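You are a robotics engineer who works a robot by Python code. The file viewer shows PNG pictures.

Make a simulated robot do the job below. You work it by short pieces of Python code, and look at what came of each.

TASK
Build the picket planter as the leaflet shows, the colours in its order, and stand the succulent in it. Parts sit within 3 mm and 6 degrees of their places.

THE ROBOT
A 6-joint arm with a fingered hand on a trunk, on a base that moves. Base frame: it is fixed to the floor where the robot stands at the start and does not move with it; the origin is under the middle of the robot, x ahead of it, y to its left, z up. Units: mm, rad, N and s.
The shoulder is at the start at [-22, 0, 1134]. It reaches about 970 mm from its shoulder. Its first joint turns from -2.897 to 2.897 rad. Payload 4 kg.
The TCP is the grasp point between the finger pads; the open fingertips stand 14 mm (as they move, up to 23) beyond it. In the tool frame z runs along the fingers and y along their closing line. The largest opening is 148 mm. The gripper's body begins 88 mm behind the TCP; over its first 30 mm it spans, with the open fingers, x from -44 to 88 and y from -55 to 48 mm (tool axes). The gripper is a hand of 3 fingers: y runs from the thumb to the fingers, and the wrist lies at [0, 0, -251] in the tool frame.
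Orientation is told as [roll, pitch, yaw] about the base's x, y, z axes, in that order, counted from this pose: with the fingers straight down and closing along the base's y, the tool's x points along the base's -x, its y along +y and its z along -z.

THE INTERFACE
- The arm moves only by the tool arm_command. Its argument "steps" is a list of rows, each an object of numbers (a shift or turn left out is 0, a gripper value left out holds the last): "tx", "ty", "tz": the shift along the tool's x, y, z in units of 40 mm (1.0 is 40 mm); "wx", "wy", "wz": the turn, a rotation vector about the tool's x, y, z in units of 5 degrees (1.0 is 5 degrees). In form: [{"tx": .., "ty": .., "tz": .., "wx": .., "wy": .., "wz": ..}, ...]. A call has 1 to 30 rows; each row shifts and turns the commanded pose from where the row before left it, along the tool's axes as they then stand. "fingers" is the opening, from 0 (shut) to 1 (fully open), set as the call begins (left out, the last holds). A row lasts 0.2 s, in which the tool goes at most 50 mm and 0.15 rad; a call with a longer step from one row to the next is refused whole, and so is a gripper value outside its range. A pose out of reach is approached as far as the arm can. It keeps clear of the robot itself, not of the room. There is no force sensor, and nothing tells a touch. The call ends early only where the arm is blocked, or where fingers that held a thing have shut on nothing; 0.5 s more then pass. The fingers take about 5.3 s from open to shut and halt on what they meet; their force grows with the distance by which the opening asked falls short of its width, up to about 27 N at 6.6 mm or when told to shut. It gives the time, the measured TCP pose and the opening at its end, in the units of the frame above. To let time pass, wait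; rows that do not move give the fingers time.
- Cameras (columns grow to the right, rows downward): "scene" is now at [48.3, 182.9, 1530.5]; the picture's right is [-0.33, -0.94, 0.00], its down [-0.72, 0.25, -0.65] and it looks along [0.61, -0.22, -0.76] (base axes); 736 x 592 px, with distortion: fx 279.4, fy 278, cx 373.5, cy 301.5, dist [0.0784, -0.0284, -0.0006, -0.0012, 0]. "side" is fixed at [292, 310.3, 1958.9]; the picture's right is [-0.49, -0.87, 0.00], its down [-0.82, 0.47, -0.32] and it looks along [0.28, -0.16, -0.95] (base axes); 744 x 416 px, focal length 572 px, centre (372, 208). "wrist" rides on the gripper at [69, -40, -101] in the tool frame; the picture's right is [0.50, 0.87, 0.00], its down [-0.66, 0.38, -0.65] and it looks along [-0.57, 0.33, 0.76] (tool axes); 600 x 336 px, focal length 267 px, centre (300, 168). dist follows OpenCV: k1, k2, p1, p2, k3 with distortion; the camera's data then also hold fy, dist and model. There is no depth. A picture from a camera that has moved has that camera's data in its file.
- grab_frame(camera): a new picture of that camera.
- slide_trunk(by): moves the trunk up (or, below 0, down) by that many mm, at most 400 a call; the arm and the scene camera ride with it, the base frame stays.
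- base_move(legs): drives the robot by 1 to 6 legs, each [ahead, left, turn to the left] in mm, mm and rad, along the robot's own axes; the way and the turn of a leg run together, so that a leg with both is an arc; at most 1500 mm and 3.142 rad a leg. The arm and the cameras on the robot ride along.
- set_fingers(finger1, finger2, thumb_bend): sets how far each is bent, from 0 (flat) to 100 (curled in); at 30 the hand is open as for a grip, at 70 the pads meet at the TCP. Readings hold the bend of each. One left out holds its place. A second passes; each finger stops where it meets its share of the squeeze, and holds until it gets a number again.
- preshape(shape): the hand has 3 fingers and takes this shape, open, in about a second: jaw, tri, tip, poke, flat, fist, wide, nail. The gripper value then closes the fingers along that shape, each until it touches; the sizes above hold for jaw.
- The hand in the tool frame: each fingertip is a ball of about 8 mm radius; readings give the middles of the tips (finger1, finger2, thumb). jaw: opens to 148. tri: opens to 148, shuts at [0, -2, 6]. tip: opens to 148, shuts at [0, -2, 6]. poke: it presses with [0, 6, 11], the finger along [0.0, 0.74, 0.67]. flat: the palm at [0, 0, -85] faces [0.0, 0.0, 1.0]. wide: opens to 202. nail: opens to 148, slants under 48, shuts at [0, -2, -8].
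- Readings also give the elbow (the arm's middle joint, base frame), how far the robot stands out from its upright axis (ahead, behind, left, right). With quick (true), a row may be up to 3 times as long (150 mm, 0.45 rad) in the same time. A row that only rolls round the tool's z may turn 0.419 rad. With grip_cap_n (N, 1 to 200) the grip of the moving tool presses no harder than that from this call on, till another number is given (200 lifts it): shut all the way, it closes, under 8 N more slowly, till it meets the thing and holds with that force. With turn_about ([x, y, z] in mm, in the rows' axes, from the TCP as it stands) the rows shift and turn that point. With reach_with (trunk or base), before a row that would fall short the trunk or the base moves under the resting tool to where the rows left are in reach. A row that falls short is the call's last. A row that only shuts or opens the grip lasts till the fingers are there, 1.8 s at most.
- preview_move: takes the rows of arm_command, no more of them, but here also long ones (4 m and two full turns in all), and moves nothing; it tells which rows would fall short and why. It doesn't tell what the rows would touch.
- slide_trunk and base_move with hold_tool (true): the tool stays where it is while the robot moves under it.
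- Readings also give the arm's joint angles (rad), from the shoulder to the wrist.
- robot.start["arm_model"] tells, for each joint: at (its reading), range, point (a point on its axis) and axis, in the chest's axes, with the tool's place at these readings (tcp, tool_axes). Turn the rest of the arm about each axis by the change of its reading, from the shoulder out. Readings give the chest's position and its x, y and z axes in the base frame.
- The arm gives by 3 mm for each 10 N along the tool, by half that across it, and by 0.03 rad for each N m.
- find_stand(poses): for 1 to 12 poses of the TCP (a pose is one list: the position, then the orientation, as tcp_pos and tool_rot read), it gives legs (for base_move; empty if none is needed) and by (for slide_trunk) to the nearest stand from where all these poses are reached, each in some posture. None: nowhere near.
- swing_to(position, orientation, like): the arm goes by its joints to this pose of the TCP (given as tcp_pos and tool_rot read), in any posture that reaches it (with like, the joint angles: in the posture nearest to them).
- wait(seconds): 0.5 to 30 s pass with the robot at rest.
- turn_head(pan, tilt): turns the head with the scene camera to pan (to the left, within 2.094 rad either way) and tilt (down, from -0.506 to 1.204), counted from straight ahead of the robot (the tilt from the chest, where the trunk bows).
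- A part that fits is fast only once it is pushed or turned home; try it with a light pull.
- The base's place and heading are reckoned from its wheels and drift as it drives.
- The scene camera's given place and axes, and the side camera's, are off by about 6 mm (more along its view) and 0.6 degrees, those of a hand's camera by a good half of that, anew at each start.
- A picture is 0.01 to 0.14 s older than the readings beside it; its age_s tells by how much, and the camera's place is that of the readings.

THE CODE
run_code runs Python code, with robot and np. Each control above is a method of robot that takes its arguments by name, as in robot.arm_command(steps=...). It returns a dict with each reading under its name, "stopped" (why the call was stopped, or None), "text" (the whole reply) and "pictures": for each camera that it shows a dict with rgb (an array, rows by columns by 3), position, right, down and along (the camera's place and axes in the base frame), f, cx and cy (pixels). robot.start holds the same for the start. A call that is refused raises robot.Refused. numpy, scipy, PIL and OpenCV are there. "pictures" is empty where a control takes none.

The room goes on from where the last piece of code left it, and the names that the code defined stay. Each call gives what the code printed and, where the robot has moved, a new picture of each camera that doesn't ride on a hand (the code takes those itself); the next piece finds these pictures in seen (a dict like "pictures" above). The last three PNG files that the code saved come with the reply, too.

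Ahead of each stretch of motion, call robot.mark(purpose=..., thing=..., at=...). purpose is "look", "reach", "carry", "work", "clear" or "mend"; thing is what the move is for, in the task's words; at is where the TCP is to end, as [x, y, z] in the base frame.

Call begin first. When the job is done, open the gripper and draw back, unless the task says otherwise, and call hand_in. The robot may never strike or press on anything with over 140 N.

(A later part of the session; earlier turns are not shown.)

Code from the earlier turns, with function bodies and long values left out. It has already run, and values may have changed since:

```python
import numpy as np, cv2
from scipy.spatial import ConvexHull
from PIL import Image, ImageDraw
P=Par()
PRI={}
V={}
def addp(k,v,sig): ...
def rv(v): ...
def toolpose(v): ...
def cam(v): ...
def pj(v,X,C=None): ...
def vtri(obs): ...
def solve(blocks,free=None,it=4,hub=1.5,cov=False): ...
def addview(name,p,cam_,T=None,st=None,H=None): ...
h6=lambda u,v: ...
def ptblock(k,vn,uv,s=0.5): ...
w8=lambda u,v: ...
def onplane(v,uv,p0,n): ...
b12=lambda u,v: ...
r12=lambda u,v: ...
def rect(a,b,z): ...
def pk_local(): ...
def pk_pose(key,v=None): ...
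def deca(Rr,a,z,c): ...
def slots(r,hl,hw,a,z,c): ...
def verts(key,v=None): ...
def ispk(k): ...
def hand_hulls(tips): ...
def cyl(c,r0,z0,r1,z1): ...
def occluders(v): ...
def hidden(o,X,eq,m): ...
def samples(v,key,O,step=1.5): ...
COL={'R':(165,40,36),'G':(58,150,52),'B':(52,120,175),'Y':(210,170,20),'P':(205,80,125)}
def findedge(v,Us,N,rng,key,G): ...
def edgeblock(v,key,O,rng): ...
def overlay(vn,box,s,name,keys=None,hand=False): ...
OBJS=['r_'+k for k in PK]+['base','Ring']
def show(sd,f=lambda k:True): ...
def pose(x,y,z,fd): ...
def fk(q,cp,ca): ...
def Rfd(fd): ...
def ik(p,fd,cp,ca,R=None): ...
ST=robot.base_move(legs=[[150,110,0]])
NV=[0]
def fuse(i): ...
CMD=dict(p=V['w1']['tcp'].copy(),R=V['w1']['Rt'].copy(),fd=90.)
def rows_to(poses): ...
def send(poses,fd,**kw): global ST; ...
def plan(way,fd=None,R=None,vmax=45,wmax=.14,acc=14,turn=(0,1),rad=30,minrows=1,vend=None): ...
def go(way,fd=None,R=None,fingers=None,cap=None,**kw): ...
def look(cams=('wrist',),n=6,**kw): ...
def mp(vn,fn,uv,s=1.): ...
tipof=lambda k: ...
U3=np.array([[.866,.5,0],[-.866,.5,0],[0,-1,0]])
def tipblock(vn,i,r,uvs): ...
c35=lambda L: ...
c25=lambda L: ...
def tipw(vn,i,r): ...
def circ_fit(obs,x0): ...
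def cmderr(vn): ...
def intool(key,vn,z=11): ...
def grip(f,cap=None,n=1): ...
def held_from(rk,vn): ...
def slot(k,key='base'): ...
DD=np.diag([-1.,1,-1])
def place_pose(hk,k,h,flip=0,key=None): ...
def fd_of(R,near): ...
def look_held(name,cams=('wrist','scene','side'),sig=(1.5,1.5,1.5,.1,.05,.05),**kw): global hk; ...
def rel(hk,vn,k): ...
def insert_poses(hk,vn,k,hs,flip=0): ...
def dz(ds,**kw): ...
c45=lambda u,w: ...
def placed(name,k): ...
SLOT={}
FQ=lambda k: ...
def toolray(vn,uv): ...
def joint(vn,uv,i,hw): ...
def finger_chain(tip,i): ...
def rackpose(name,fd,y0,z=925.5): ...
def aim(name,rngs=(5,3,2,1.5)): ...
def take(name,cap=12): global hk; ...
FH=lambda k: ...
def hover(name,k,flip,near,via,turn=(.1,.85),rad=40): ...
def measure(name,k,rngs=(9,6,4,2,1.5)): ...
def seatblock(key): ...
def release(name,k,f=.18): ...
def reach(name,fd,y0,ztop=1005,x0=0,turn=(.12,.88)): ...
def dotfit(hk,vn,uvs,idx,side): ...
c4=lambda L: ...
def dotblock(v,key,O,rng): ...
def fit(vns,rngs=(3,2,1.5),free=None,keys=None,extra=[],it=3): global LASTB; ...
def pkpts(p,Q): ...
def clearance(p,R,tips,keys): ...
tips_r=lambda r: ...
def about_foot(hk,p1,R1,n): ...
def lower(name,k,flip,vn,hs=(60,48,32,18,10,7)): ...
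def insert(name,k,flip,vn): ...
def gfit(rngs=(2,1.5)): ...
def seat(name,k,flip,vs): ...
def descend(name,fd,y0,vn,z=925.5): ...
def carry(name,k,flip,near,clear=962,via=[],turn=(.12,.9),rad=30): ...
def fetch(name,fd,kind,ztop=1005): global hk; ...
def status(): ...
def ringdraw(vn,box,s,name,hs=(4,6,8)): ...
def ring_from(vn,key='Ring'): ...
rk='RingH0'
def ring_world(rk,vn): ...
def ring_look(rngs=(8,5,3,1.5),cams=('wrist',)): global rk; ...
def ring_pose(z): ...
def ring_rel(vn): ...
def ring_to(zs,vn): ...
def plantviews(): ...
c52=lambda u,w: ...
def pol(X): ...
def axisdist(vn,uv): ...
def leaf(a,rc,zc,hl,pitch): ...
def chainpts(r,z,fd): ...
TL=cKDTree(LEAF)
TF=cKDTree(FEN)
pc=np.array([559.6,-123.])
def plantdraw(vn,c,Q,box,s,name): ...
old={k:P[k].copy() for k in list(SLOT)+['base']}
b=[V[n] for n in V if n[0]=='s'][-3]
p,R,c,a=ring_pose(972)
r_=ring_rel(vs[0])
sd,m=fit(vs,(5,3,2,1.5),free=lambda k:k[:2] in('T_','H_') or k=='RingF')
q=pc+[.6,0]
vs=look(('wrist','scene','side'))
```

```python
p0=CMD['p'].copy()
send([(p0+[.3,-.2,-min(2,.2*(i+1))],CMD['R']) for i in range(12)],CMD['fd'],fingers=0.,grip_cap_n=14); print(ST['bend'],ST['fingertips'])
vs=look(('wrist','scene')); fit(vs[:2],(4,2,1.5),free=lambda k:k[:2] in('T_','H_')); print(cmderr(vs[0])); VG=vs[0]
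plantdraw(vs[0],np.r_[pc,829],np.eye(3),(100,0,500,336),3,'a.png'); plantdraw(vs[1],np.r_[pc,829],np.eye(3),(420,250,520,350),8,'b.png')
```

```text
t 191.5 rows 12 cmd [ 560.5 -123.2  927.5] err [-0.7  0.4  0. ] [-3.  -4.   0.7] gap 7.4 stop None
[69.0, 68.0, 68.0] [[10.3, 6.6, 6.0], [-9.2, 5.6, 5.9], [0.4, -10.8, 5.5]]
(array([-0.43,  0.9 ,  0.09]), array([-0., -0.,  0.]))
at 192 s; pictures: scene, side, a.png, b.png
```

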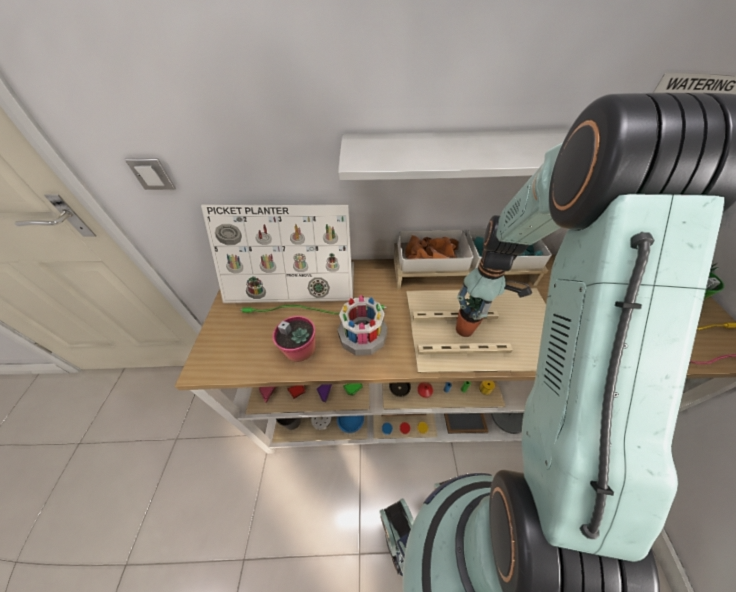

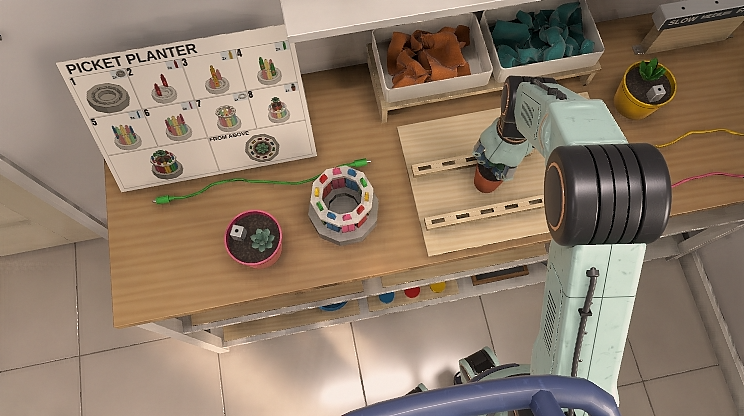

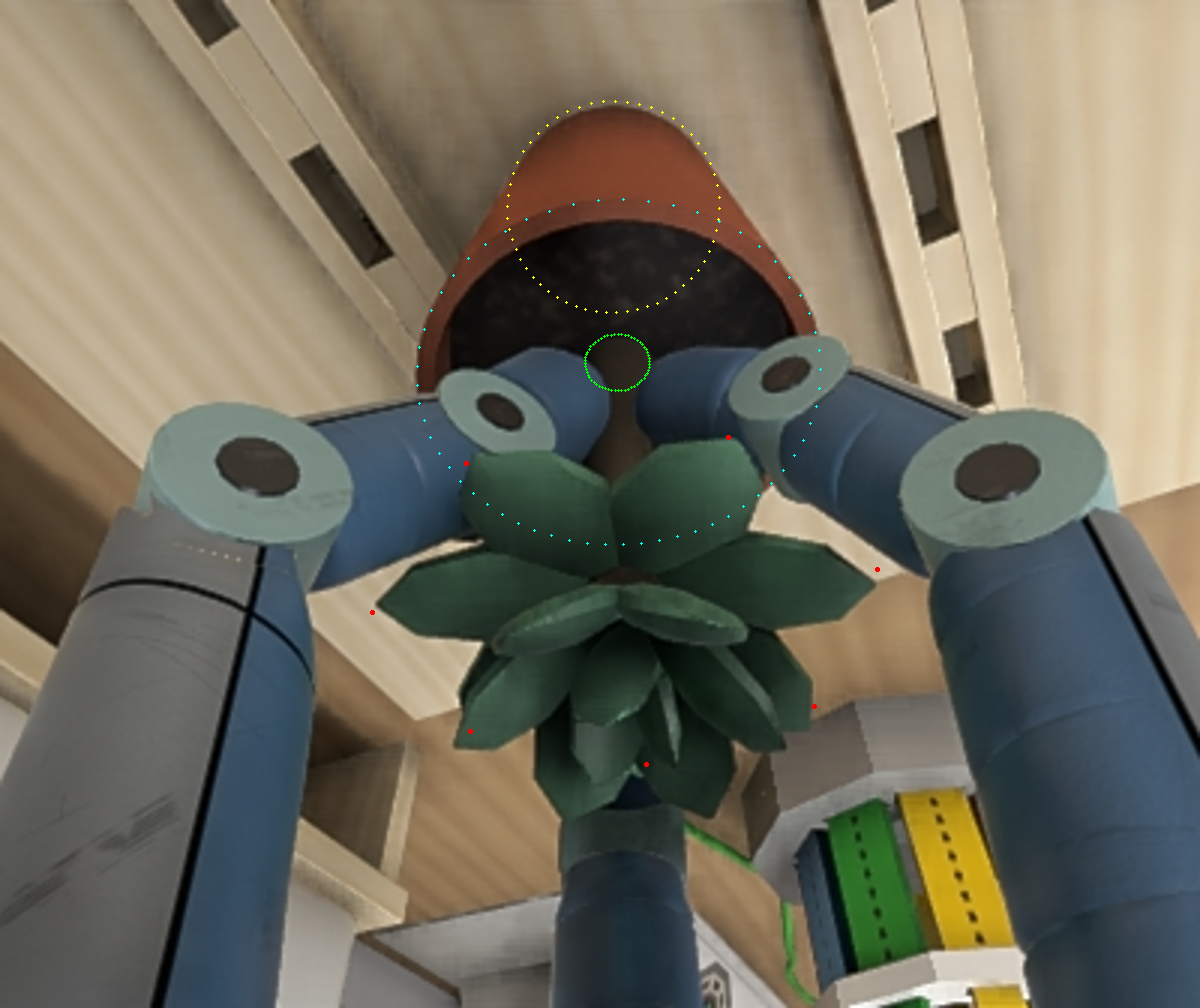

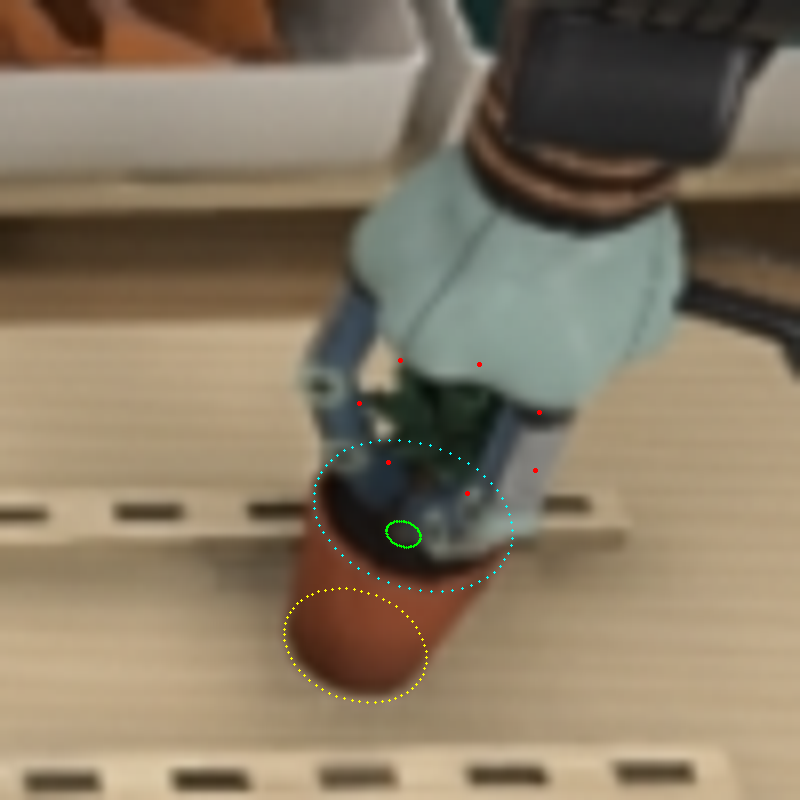

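```python
COL['T']=(150,70,45)
addp('Dpot',[25,33.5],1)
AN=np.linspace(0,2*np.pi,36,endpoint=False)
def pot_pose(k,v):
    q=P[k]; t,R=toolpose(v); Q=R@DD@rv([q[3],q[4],0]); return t+R@q[:3]-Q@[0,0,92.5],Q
def pot_verts(c,Q):
    a,b=P['Dpot']; return np.vstack([np.c_[a*np.cos(AN),a*np.sin(AN),0*AN],np.c_[b*np.cos(AN),b*np.sin(AN),0*AN+82]])@Q.T+c
def potblock(v,posefn,rng):
    c,Q=posefn(); X=pot_verts(c,Q); U=pj(v,X); hv=ConvexHull(U).vertices; S=[]
    for i,j in zip(hv,np.roll(hv,-1)):
        n=max(1,int(np.linalg.norm(U[i]-U[j])/1.5)); S+=[(i,j,(k+.5)/n) for k in range(n)]
    S=np.array(S); I=S[:,0].astype(int);J=S[:,1].astype(int);s=S[:,2:]; Xs=X[I]*(1-s)+X[J]*s; Us=pj(v,Xs); e=U[J]-U[I]; e/=np.linalg.norm(e,axis=1)[:,None]; N=np.c_[e[:,1],-e[:,0]]
    ok=np.ones(len(S),bool); o=cam(v)[0]
    for k,eq in occluders(v)+[('l',ConvexHull(cyl([0,0],31,122,31,146)@Q.T+c).equations)]: ok&=~hidden(o,Xs,eq,1.5)
    I,J,s,Us,N=I[ok],J[ok],s[ok],Us[ok],N[ok]; d=findedge(v,Us,N,rng,'x_T',np.zeros(len(I),int)); ok=~np.isnan(d); I,J,s,N=I[ok],J[ok],s[ok],N[ok]; tg=Us[ok]+d[ok,None]*N
    def b():
        X=pot_verts(*posefn()); return ((pj(v,X[I]*(1-s)+X[J]*s)-tg)*N).sum(1)/.25
    b.w=.3; b.n=len(I); return b
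def potfit(vs,k,fr=()):
    for rng in (8,5,3,1.5):
        B=[potblock(V[n],(lambda n=n:pot_pose(k,V[n])),rng if n[0]=='w' else min(rng,2.5)) for n in vs]; B=[b for b in B if b.n>3]; sd,m=solve(B,lambda x:x==k or x in fr,hub=max(1.5,rng*1.5-1))
    c,Q=pot_pose(k,V[vs[0]]); print('pot',[b.n for b in B],round(m/4,3),P[k].round(3).tolist(),sd[k].round(3).tolist(),'foot',c,'axis',np.degrees(Q[:2,2]))
PLANT=None
for n in vs: V[n]['plant']=None
addp('pot0',[0,0,6,0,0],[1.5,1.5,.5,.005,.005]); potfit(vs,'pot0',('Dpot',)); print(P['Dpot']); pk_='pot0'
def pot_look(rngs=(4,2,1.5)):
    global pk_
    vs=look(('wrist','scene')); k='pot'+str(NV[0]); addp(k,P[pk_],[1,1,2,.06,.06]); pk_=k
    t,R=toolpose(V[vs[0]])
    global occluders
    _o=occluders
    occluders=lambda v:_o(v)+[('pot',ConvexHull(pot_verts(*pot_pose(k,v))).equations),('l',ConvexHull(cyl([0,0],32,-22,32,-50)@R.T+t).equations)]
    try: fit(vs,rngs,free=lambda x:x[:2] in('T_','H_'))
    finally: occluders=_o
    potfit(vs,k); return vs
robot.mark(purpose='carry',thing='succulent',at=[*P['base'][:2],935.])
dz([3,10,20,32,42,47])
vs=pot_look(); print(ST['fingertips'])
plantdraw(vs[0],*pot_pose(pk_,V[vs[0]]),(100,0,500,336),3,'a.png'); plantdraw(vs[1],*pot_pose(pk_,V[vs[1]]),(420,240,520,340),8,'b.png')
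```

```text
pot [129, 37] 0.14 [0.52, -0.39, 5.752, 0.004, 0.001] [0.266, 0.179, 0.399, 0.002, 0.003] foot [ 559.94 -122.87  829.34] axis [-0.15  0.01]
[25.45 33.95]
t 193.0 rows 6 cmd [ 560.5 -123.2  974.5] err [-0.5 -0.3 -1.8] [-4.9 -4.5  0.7] gap 6.0 stop None
pot [130, 42] 0.075 [0.613, -0.146, 6.509, 0.02, 0.026] [0.081, 0.064, 0.534, 0.001, 0.001] foot [ 556.93 -123.01  874.4 ] axis [ 1.51 -0.43]
[[9.9, 5.8, 5.9], [-9.2, 5.7, 4.9], [-0.3, -11.4, 5.5]]
at 193 s; pictures: scene, side, a.png, b.png
```

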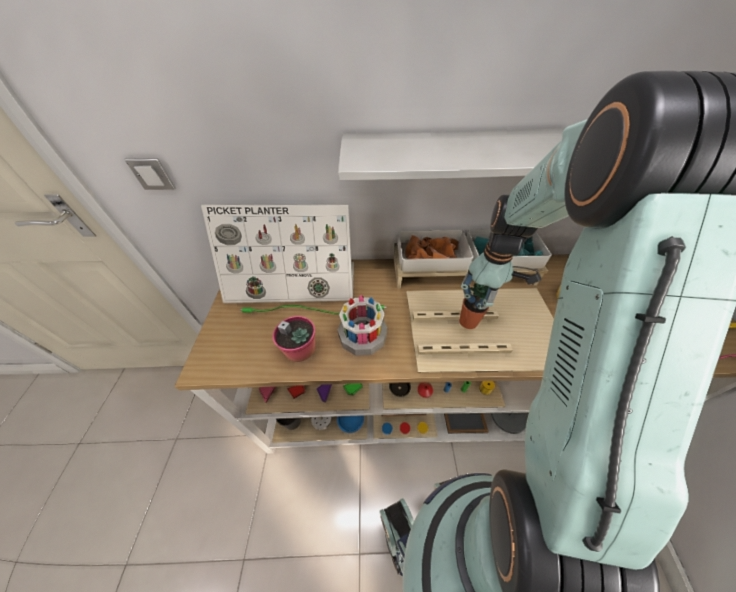

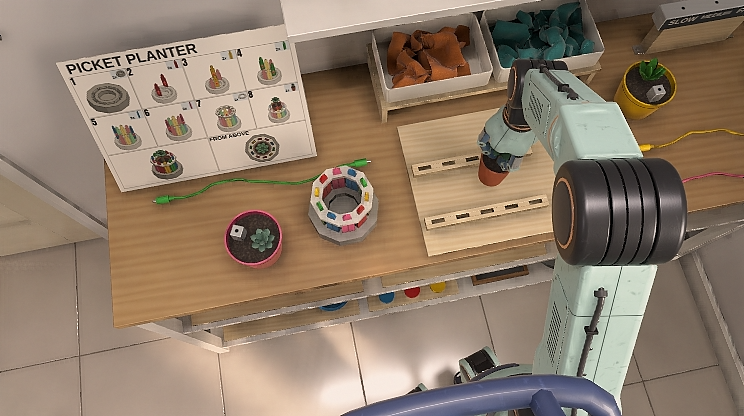

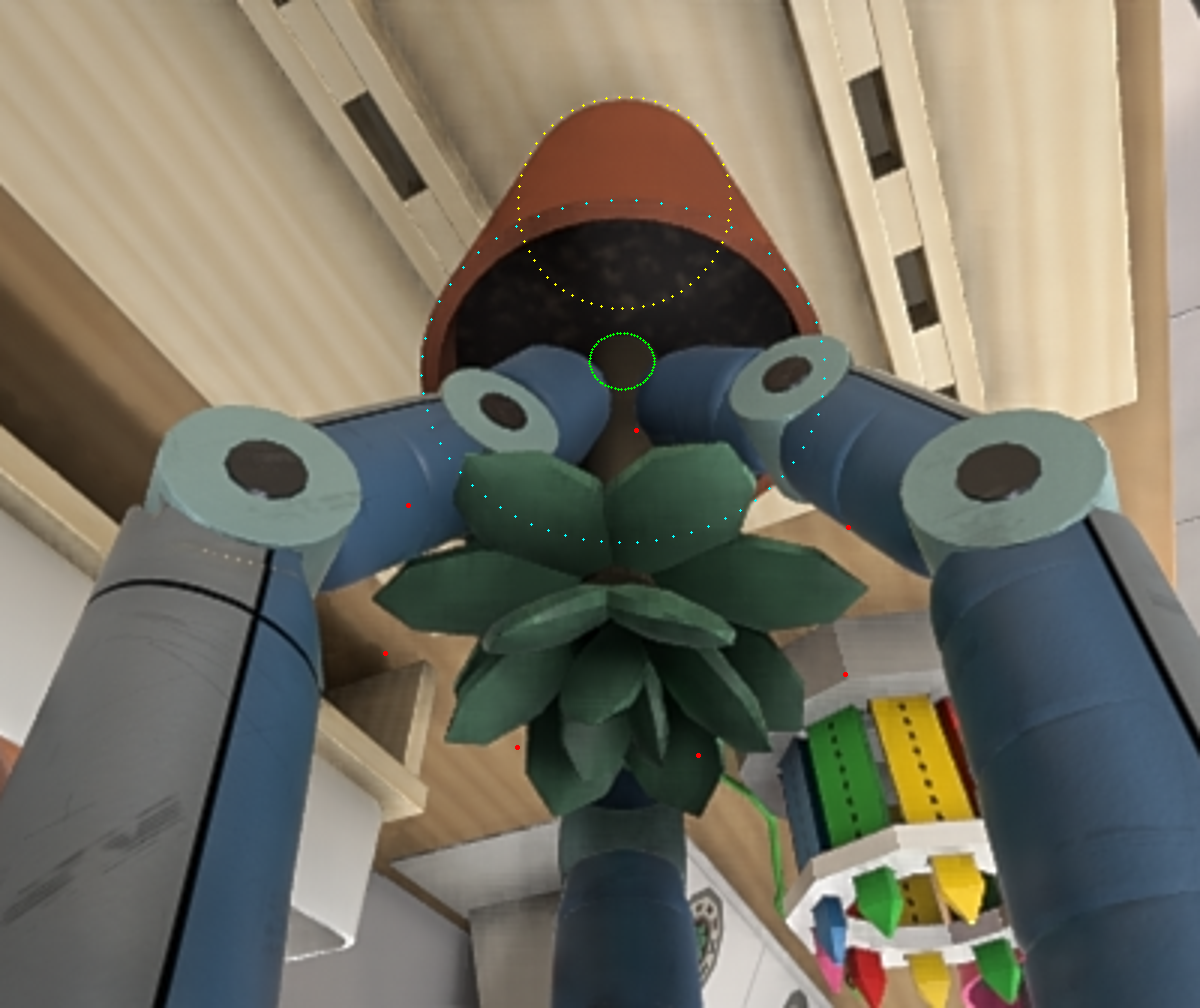

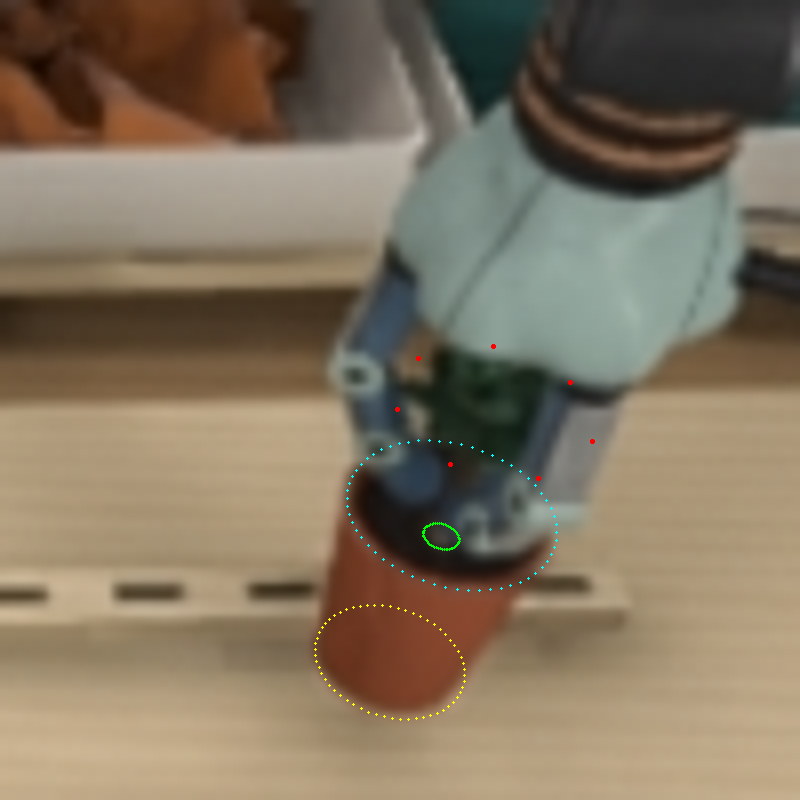

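```python
def pot_target(z,k=1.):
    q=P[pk_]; M=DD@rv([q[3],q[4],0]); Mk=DD@rv([k*q[3],k*q[4],0]); R=Rfd(106)@DD@Mk.T
    return np.r_[P['base'][:2],z]-R@(q[:3]-M@[0,0,92.5]),R
p,R=pot_target(942)
go([[*CMD['p'][:2],1078],[*p[:2],1085],p+[.3,0,1]],fd=106,R=R,rad=35,acc=8,vmax=36)
vs=pot_look(); print(P['base'][:2],cmderr(vs[0]))
plantdraw(vs[0],*pot_pose(pk_,V[vs[0]]),(100,0,500,336),3,'a.png'); plantdraw(vs[1],*pot_pose(pk_,V[vs[1]]),(315,250,415,360),8,'b.png')
```

```text
t 196.9 rows 17 cmd [ 651.06  170.97 1042.02] err [ 0.04  0.83 -0.92] [-4.5  0.9  0.4] gap 6.7 stop None
pot [133, 45] 0.139 [0.719, -0.214, 4.887, 0.003, 0.031] [0.091, 0.079, 0.671, 0.001, 0.001] foot [650.04 169.38 943.3 ] axis [-0.07  1.3 ]
[650.41 170.58] (array([-0.65,  1.  , -1.35]), array([-0., -0.,  0.]))
at 197 s; pictures: scene, side, a.png, b.png
```

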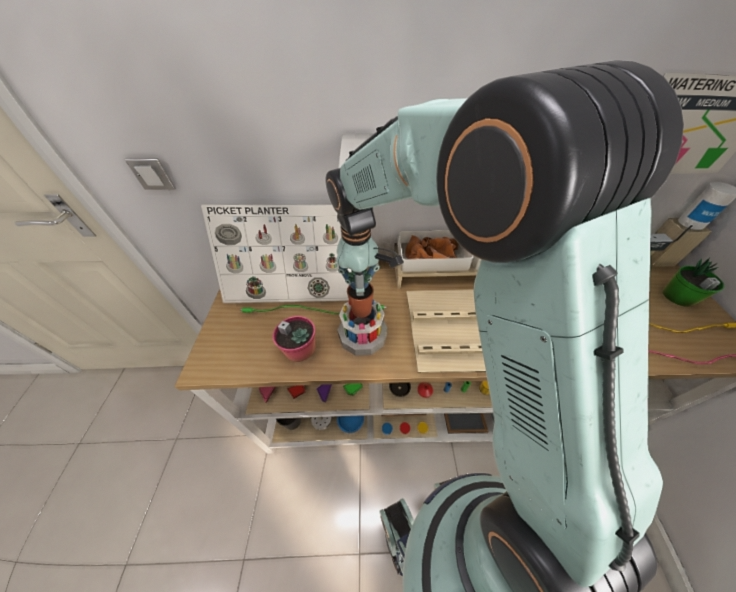

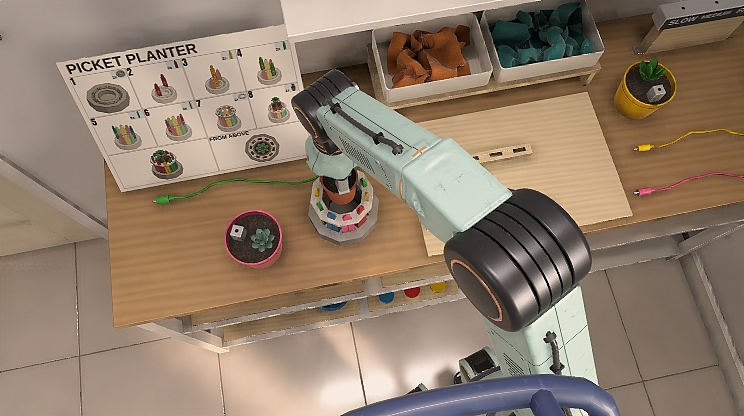

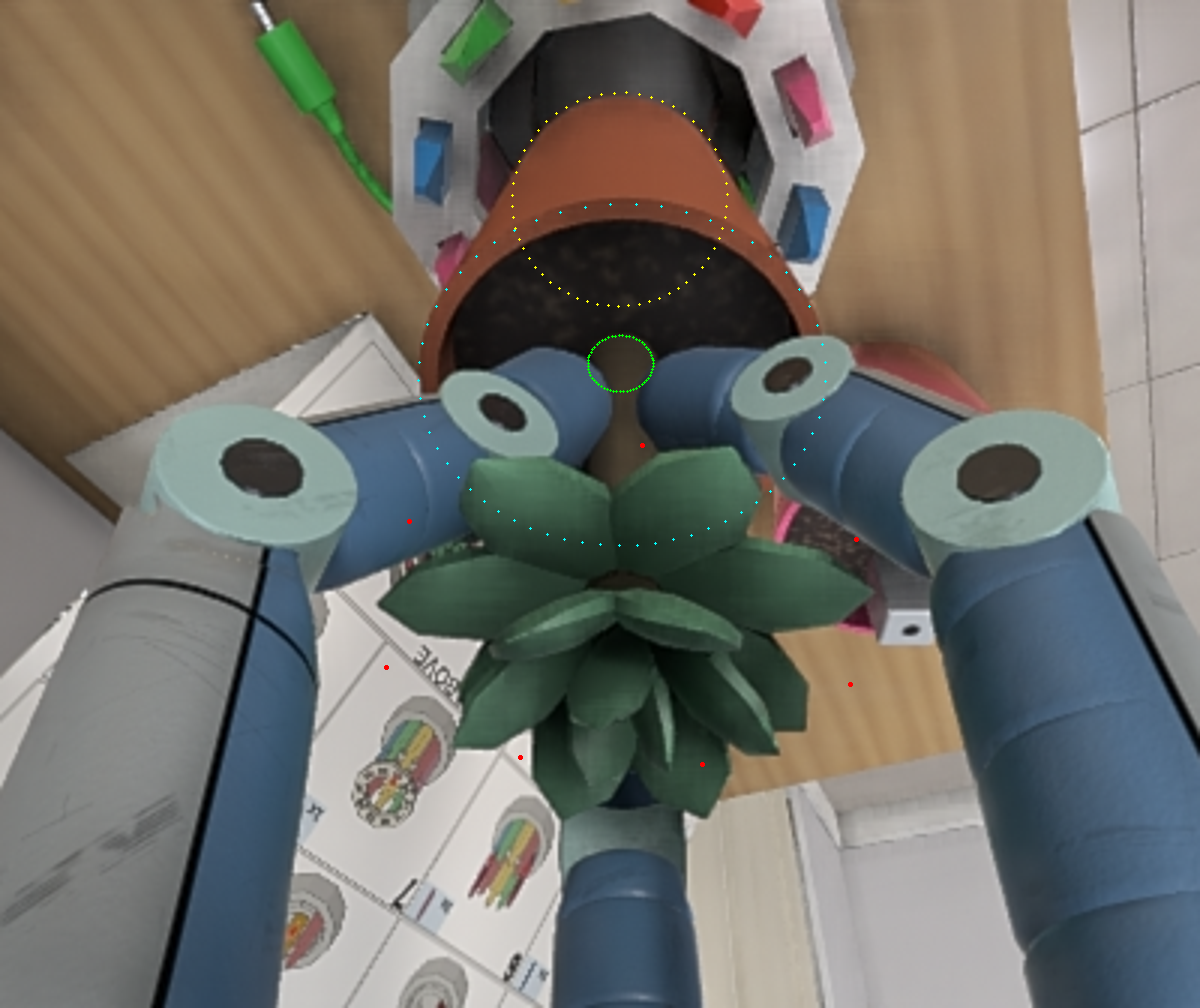

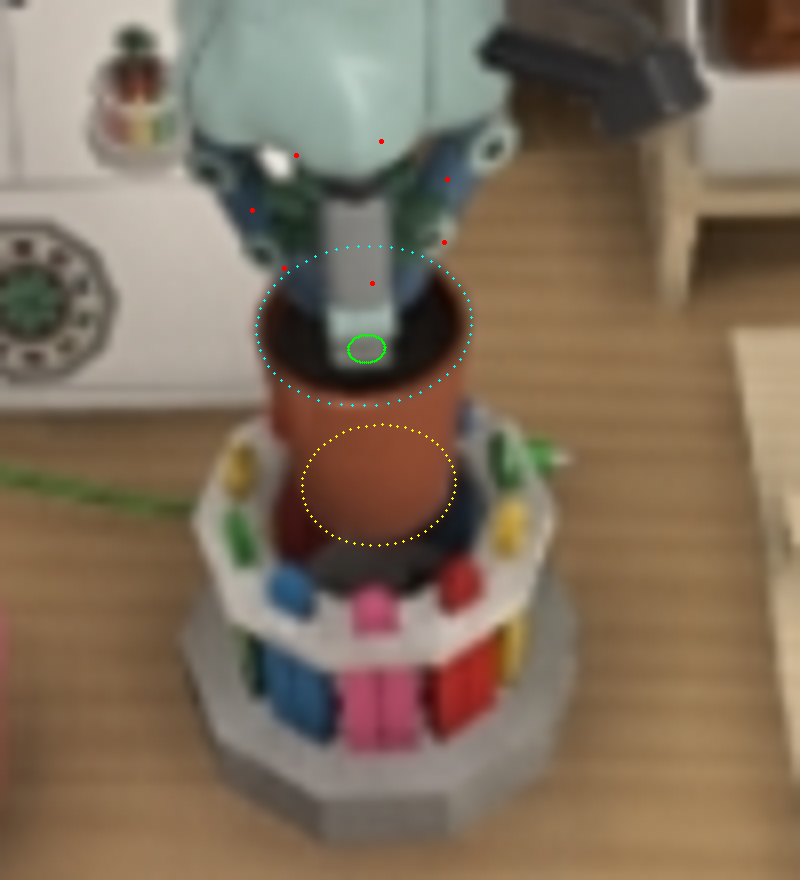

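```python
addp(pk_,[.5,-.2,6.4,.005,.03],[.5,.5,.15,.05,.05]); potfit(vs,pk_)
e,er=cmderr(vs[0]); ps=[]
for z in (936,924,908,890,874,862,854,847,841,837.5,835.3):
    p,R=pot_target(z); ps.append((p-e*[.7,.7,.8],rv(-er*.5)@R))
send(ps,106); print(ST['fingertips'])
vs=look(('wrist','scene')); fit(vs,(4,2,1.5),free=lambda k:k[:2] in('T_','H_'),keys=lambda k:k!='base'); print(cmderr(vs[0]),pot_pose(pk_,V[vs[0]])[0])
plantdraw(vs[0],np.r_[P['base'][:2],836],np.eye(3),(100,0,500,336),3,'a.png'); plantdraw(vs[1],np.r_[P['base'][:2],836],np.eye(3),(315,260,415,360),8,'b.png')
rs=list(range(12,46,3)); print('     ',rs)
for z in range(933,984,3):
    print(z,' '.join('%5.1f/%4.1f'%(TL.query(chainpts(r,z-7,106))[0].min()-8.3,min(TF.query(chainpts(r,z,106))[0].min()-8.3,20)) for r in rs))
```

```text
pot [132, 44] 0.169 [0.617, -0.126, 6.368, 0.004, 0.029] [0.074, 0.066, 0.147, 0.001, 0.001] foot [650.3  169.61 941.81] axis [-0.15  1.21]
t 199.6 rows 11 cmd [651.24 170.14 935.26] err [ 0.16 -0.64  0.94] [-4.9 -3.2 -0.2] gap 6.5 stop None
[[9.9, 5.8, 5.9], [-9.4, 5.5, 6.0], [-0.3, -11.4, 5.5]]
(array([ 0.09, -0.41,  0.36]), array([-0., -0., -0.])) [651.36 169.58 836.74]
      [12, 15, 18, 21, 24, 27, 30, 33, 36, 39, 42, 45]
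933   3.4/ 4.7   5.2/ 2.6   6.9/ 0.6   8.7/-1.6  10.4/-3.4  11.8/-5.1  13.1/-6.7  14.5/-7.7  15.8/-7.9  17.1/-7.9  18.4/-8.0  19.7/-7.8
936   2.0/ 6.0   3.8/ 3.9   5.4/ 1.8   7.0/-0.4   8.7/-2.3  10.5/-4.2  12.2/-5.9  13.6/-7.5  15.0/-7.7  16.4/-7.8  17.9/-8.0  19.3/-7.8
939   0.6/ 7.4   2.1/ 5.3   3.8/ 3.1   5.4/ 0.9   7.1/-1.3   9.1/-3.2  10.9/-5.0  12.8/-6.9  14.3/-7.7  15.8/-7.7  17.3/-7.8  18.8/-7.8
942  -0.9/ 8.8   0.6/ 6.6   2.1/ 4.4   3.7/ 2.1   5.6/-0.2   7.6/-2.2   9.6/-4.1  11.6/-5.9  13.5/-7.1  15.1/-7.8  16.7/-7.7  18.3/-7.7
945  -2.7/10.2  -1.0/ 8.0   0.6/ 5.6   2.2/ 3.3   4.0/ 1.2   6.1/-0.6   8.3/-2.3  10.4/-4.0  12.5/-5.7  14.5/-7.0  16.2/-7.7  17.8/-7.8
948  -4.3/11.6  -2.7/ 9.3  -0.9/ 7.1   0.7/ 5.0   2.5/ 3.2   4.7/ 1.5   6.9/-0.3   9.2/-2.1  11.4/-3.9  13.5/-5.7  15.6/-7.1  17.4/-7.8
951  -5.7/13.0  -4.2/11.0  -2.3/ 8.9  -0.6/ 7.1   1.3/ 5.4   3.4/ 3.6   5.6/ 1.8   8.0/ 0.0  10.2/-1.9  12.5/-3.9  14.8/-5.8  16.9/-7.5
954  -6.9/14.8  -5.4/12.9  -3.7/11.1  -1.7/ 9.3   0.1/ 7.6   2.2/ 5.8   4.4/ 3.9   6.7/ 2.0   9.0/ 0.1  11.1/-2.0  13.2/-4.0  15.3/-6.1
957  -7.7/16.8  -6.6/15.1  -4.9/13.3  -3.0/11.6  -1.0/ 9.7   0.9/ 7.9   3.2/ 6.0   5.2/ 4.1   7.2/ 2.1   9.2/-0.0  11.3/-2.2  13.5/-4.3
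960  -7.8/19.0  -7.6/17.3  -6.3/15.6  -4.6/13.8  -2.7/11.9  -0.9/10.1   1.1/ 8.2   3.1/ 6.2   5.2/ 4.1   7.3/ 1.9   9.4/-0.2  11.7/-1.7
963  -7.7/20.0  -7.9/19.5  -7.7/17.8  -6.8/16.0  -4.9/14.1  -3.0/12.2  -1.0/10.3   1.0/ 8.2   3.1/ 6.1   5.4/ 4.0   7.6/ 2.2  10.0/ 1.1
966  -7.9/20.0  -7.8/20.0  -8.1/20.0  -7.6/18.1  -6.8/16.3  -5.1/14.4  -3.2/12.4  -1.1/10.3   1.1/ 8.2   3.5/ 6.3   5.9/ 4.9   8.6/ 4.0
969  -7.8/20.0  -7.9/20.0  -7.9/20.0  -7.6/20.0  -8.0/18.4  -7.3/16.5  -5.2/14.5  -3.0/12.4  -0.6/10.5   2.0/ 8.9   4.7/ 7.7   7.6/ 7.0
972  -8.0/20.0  -7.8/20.0  -7.6/20.0  -7.3/20.0  -7.8/20.0  -7.4/18.6  -6.8/16.6  -4.5/14.7  -1.8/13.0   1.1/11.6   4.1/10.5   7.0/10.0
975  -7.8/20.0  -7.7/20.0  -7.6/20.0  -6.7/20.0  -6.5/20.0  -6.7/20.0  -6.4/18.9  -4.4/17.1  -1.7/15.6   1.2/14.3   4.1/13.4   7.0/12.9
978  -6.8/20.0  -7.9/20.0  -7.9/20.0  -8.0/20.0  -5.6/20.0  -3.9/20.0  -3.7/20.0  -2.4/19.7  -0.4/18.3   2.1/17.2   4.8/16.4   7.6/15.9
981  -4.6/20.0  -6.2/20.0  -7.4/20.0  -7.7/20.0  -6.7/20.0  -3.9/20.0  -0.9/20.0   0.1/20.0   1.7/20.0   3.7/20.0   6.1/19.3   8.7/18.9
at 200 s; pictures: scene, side, a.png, b.png
```

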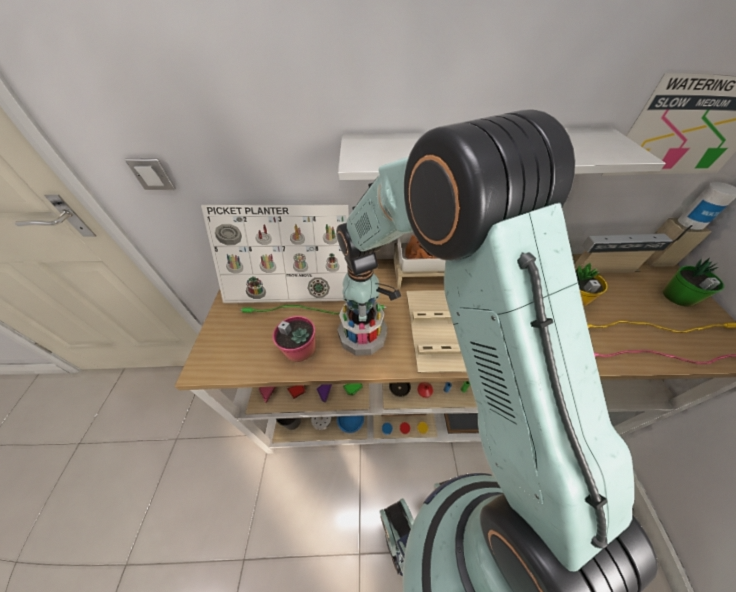

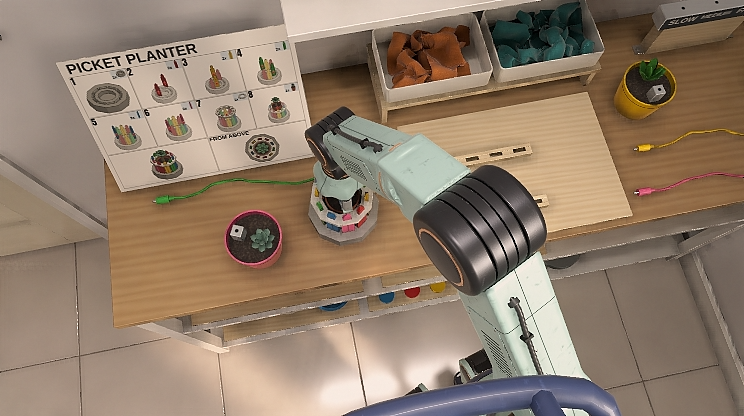

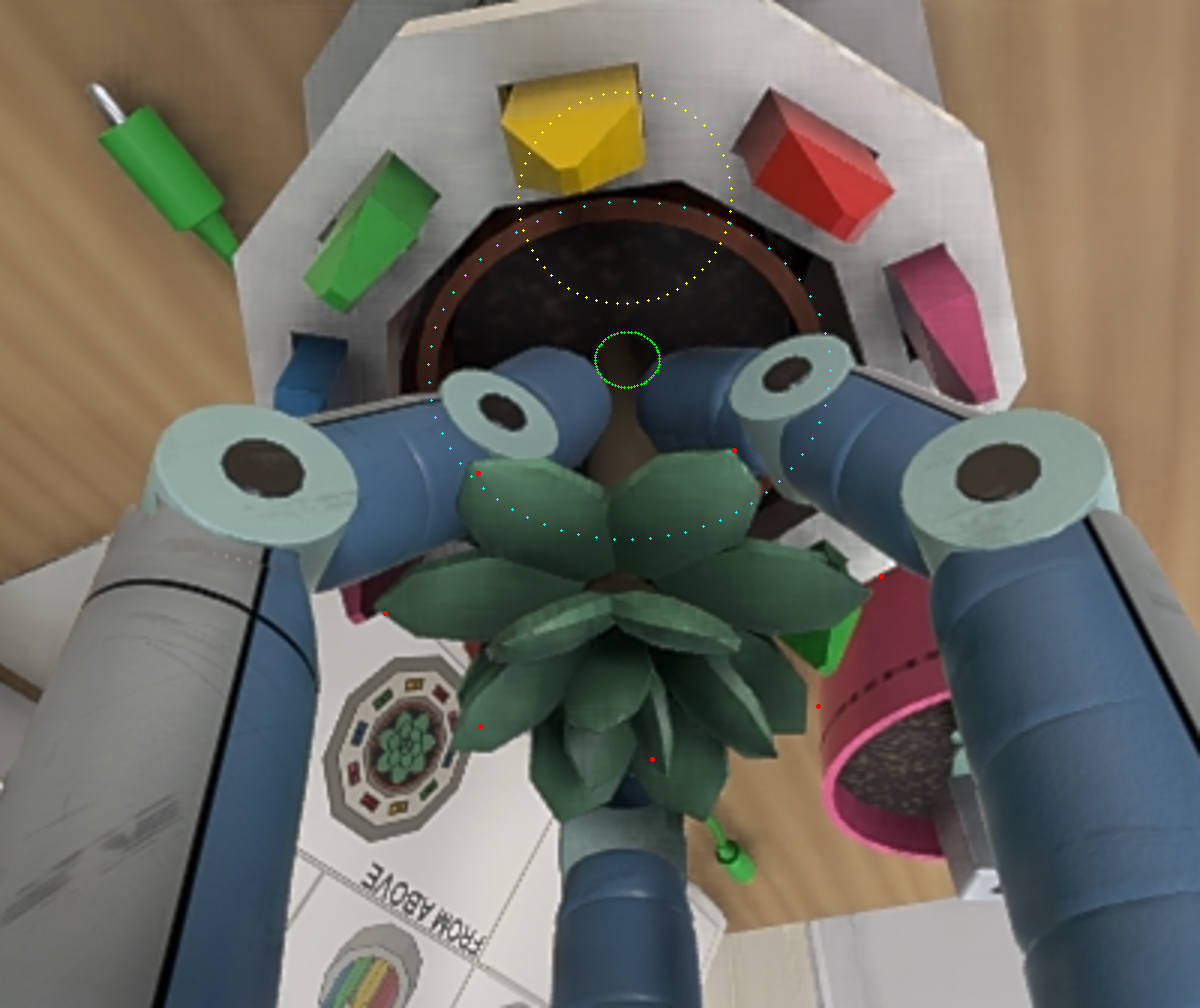

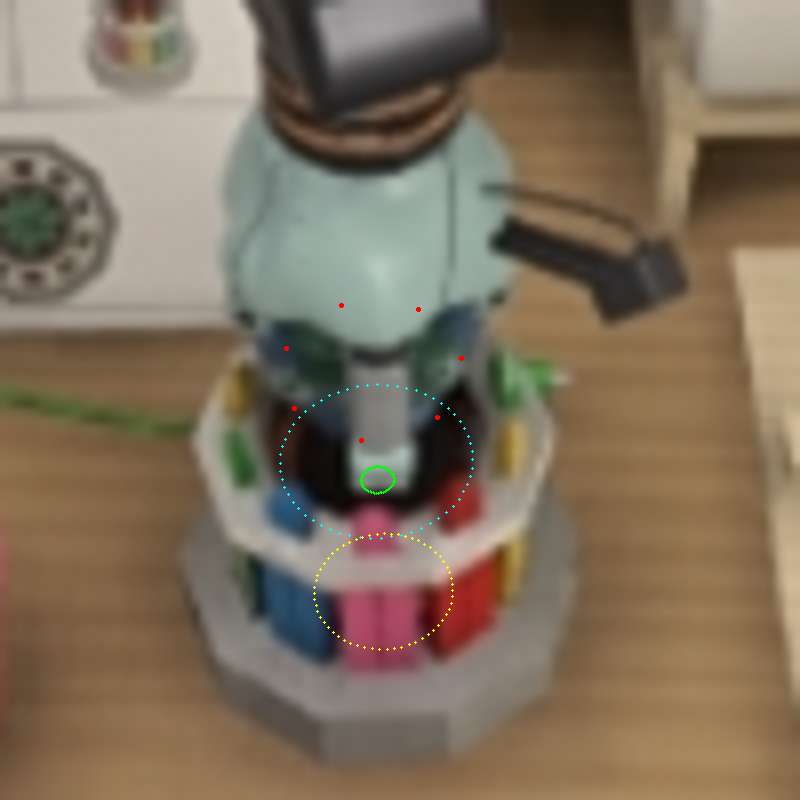

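```python
p0=CMD['p'].copy(); send([(p0+[-.8,.9,1.6],CMD['R']),(p0+[-.9,1,-.3],CMD['R'])],106)
robot.mark(purpose='clear',thing='succulent',at=[*P['base'][:2],1030.])
cxy=P['base'][:2]+[0,.3]
def step(r,z): send([(np.r_[cxy,z+1.2],Rfd(106))],106,fingers=2*(r-8)/148); print([round(float(np.array(t)@u),1) for t,u in zip(ST['fingertips'],U3)])
def potcheck(name):
    vs=look(('wrist','scene')); fit(vs,(4,2,1.5),free=lambda k:k[:2] in('T_','H_'),keys=lambda k:k!='base'); print(toolpose(V[vs[0]])[0])
    plantdraw(vs[0],np.r_[P['base'][:2],836.5],np.eye(3),(100,0,500,336),2.5,name); return vs
step(17.5,936); vs=potcheck('a.png')
step(22,944); vs=potcheck('b.png')
```

```text
t 200.5 rows 2 cmd [650.34 171.14 934.96] err [-0.14  0.06  0.14] [-4.9 -3.2 -0.2] gap 6.5 stop None
t 201.2 rows 1 cmd [650.41 170.88 937.2 ] err [-0.91 -1.58 -1.6 ] [-3.8 -1.1  0.7] gap 14.0 stop None
[14.3, 14.8, 15.7]
[650.24 170.1  935.86]
t 201.8 rows 1 cmd [650.41 170.88 945.2 ] err [-0.41 -0.58 -1.7 ] [-3.3 -3.   0.7] gap 29.0 stop None
[21.5, 22.1, 21.9]
[649.94 169.87 942.99]
at 202 s; pictures: scene, side, a.png, b.png
```

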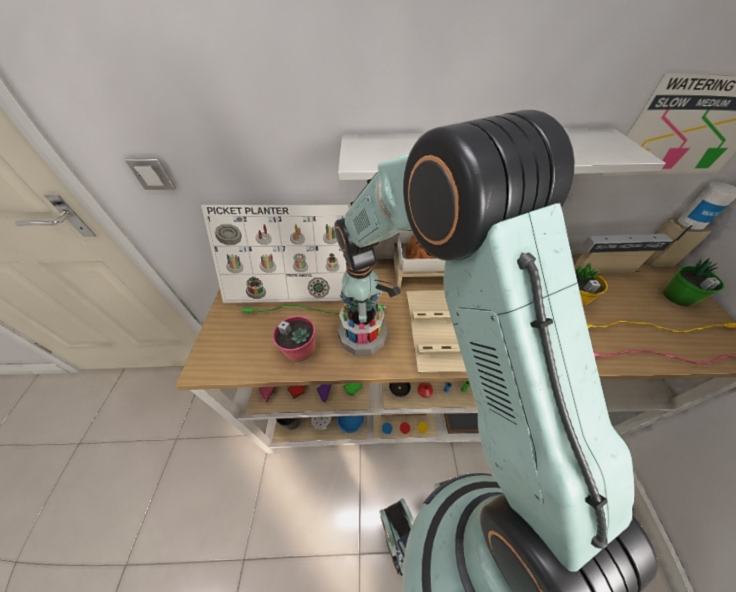

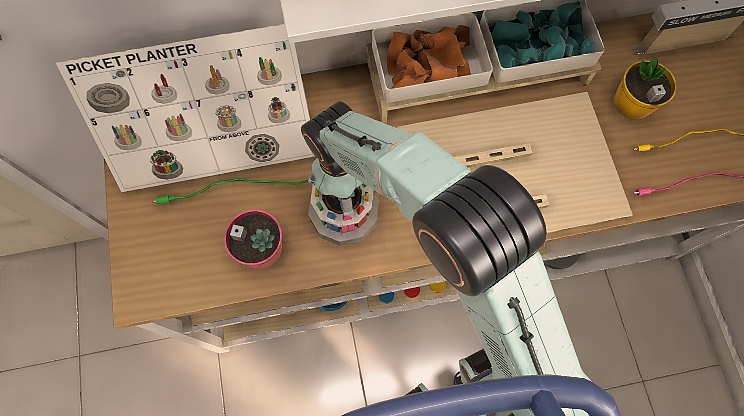

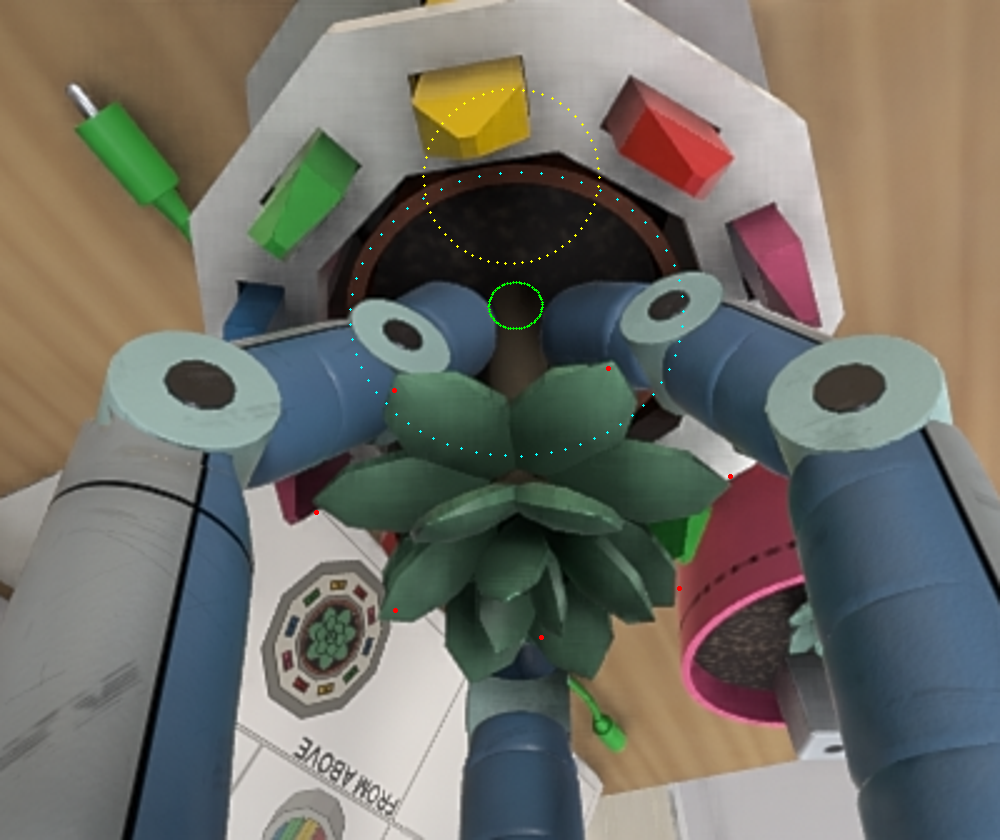

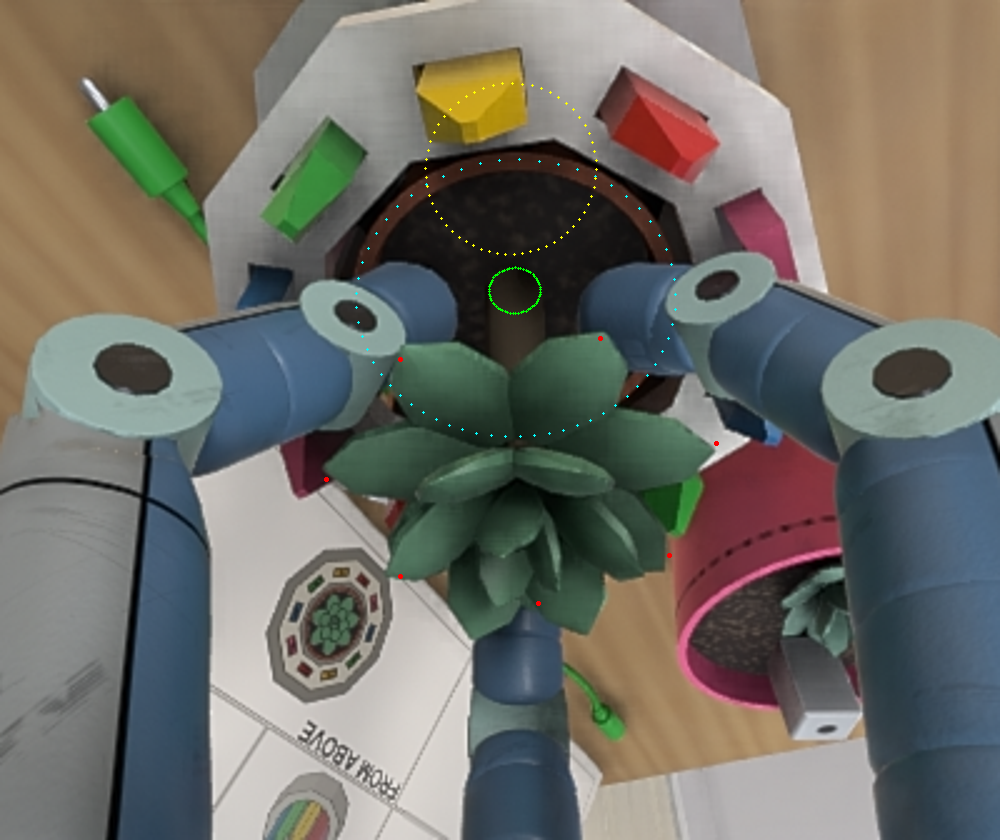

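```python
cxy=P['base'][:2]+[.3,.8]
for r,z in ((27,951.5),(32.5,958),(38,964.5),(45,970)): step(r,z)
assert ST['finger_gap']>66
go([[*cxy,1022]],acc=10)
vs=potcheck('a.png'); VT=vs[0]
robot.mark(purpose='clear',thing='succulent',at=[500,-70,1085])
go([[500,-70,1085]],acc=12)
vs=look(('wrist','scene','side'),n=12)
FIN=[VT]+vs
for k in list(SLOT): PRI[k][0][:]=P[k]
sd,m=fit(FIN,(3,2,1.5),free=lambda k:k[:2] in('T_','H_','p_') or k in('RingF','base'),extra=[seatblock(k) for k in SLOT]); print(m,P['base'].round(3).tolist(),P['RingF'].round(3).tolist()); status()
plantdraw(vs[2],np.r_[P['base'][:2],836.5],np.eye(3),(295,155,395,255),9,'b.png')
u=pj(V[vs[0]],[*P['base'][:2],900])[0].astype(int); plantdraw(vs[0],np.r_[P['base'][:2],836.5],np.eye(3),(u[0]-80,u[1]-70,u[0]+80,u[1]+80),6,'c.png')
```

```text
t 202.5 rows 1 cmd [650.71 171.38 952.7 ] err [-1.21 -1.38 -2.4 ] [-3.8 -1.1  0.7] gap 39.3 stop None
[26.5, 27.7, 26.9]
t 203.1 rows 1 cmd [650.71 171.38 959.2 ] err [-1.81 -0.48 -3.2 ] [-3.3 -3.   0.7] gap 49.4 stop None
[32.5, 32.0, 32.4]
t 203.6 rows 1 cmd [650.71 171.38 965.7 ] err [-1.51  0.22 -2.3 ] [-3.8 -1.1  0.7] gap 59.9 stop None
[38.3, 37.1, 38.1]
t 204.2 rows 1 cmd [650.71 171.38 971.2 ] err [-0.41 -0.58 -1.6 ] [-3.8 -1.1  0.7] gap 73.0 stop None
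[44.9, 43.8, 43.9]
t 205.5 rows 5 cmd [ 650.71  171.38 1022.  ] err [-1.41  1.02 -2.3 ] [-3.8 -1.1  0.7] gap 73.3 stop None
[ 649.92  172.1  1019.5 ]
t 208.1 rows 11 cmd [ 500.  -70. 1085.] err [-0.4  0.  -1.3] [-3.3 -3.   0.7] gap 73.3 stop None
0.17228492467350087 [650.107, 170.202, -0.297] [650.354, 170.137, 925.546, -0.301, -0.008, -0.0]
p_R1 1 [  0.01  -0.01 -16.14] [-0.12 -0.28  1.23]
p_R2 6 [  0.     0.21 -14.77] [-0.02 -0.16 -1.15]
p_Y1 7 [ -0.04   0.04 -15.04] [-0.16  0.15  0.9 ]
p_Y2 2 [  0.06   0.01 -15.91] [ 0.09 -0.37 -0.83]
p_G2 8 [ -0.01   0.01 -15.46] [ 0.07 -0.    1.67]
p_G1 3 [  0.04  -0.   -15.68] [-0.16 -0.16  1.16]
p_B2 9 [  0.11   0.04 -15.76] [ 0.2  -0.38  0.14]
p_B1 4 [ -0.06   0.07 -15.96] [-0.05 -0.21  0.97]
p_P2 0 [  0.04  -0.02 -15.69] [ 0.   -0.17  0.48]
p_P1 5 [  0.13  -0.03 -15.53] [-0.16 -0.27 -0.84]
at 208 s; pictures: scene, side, a.png, b.png, c.png
```

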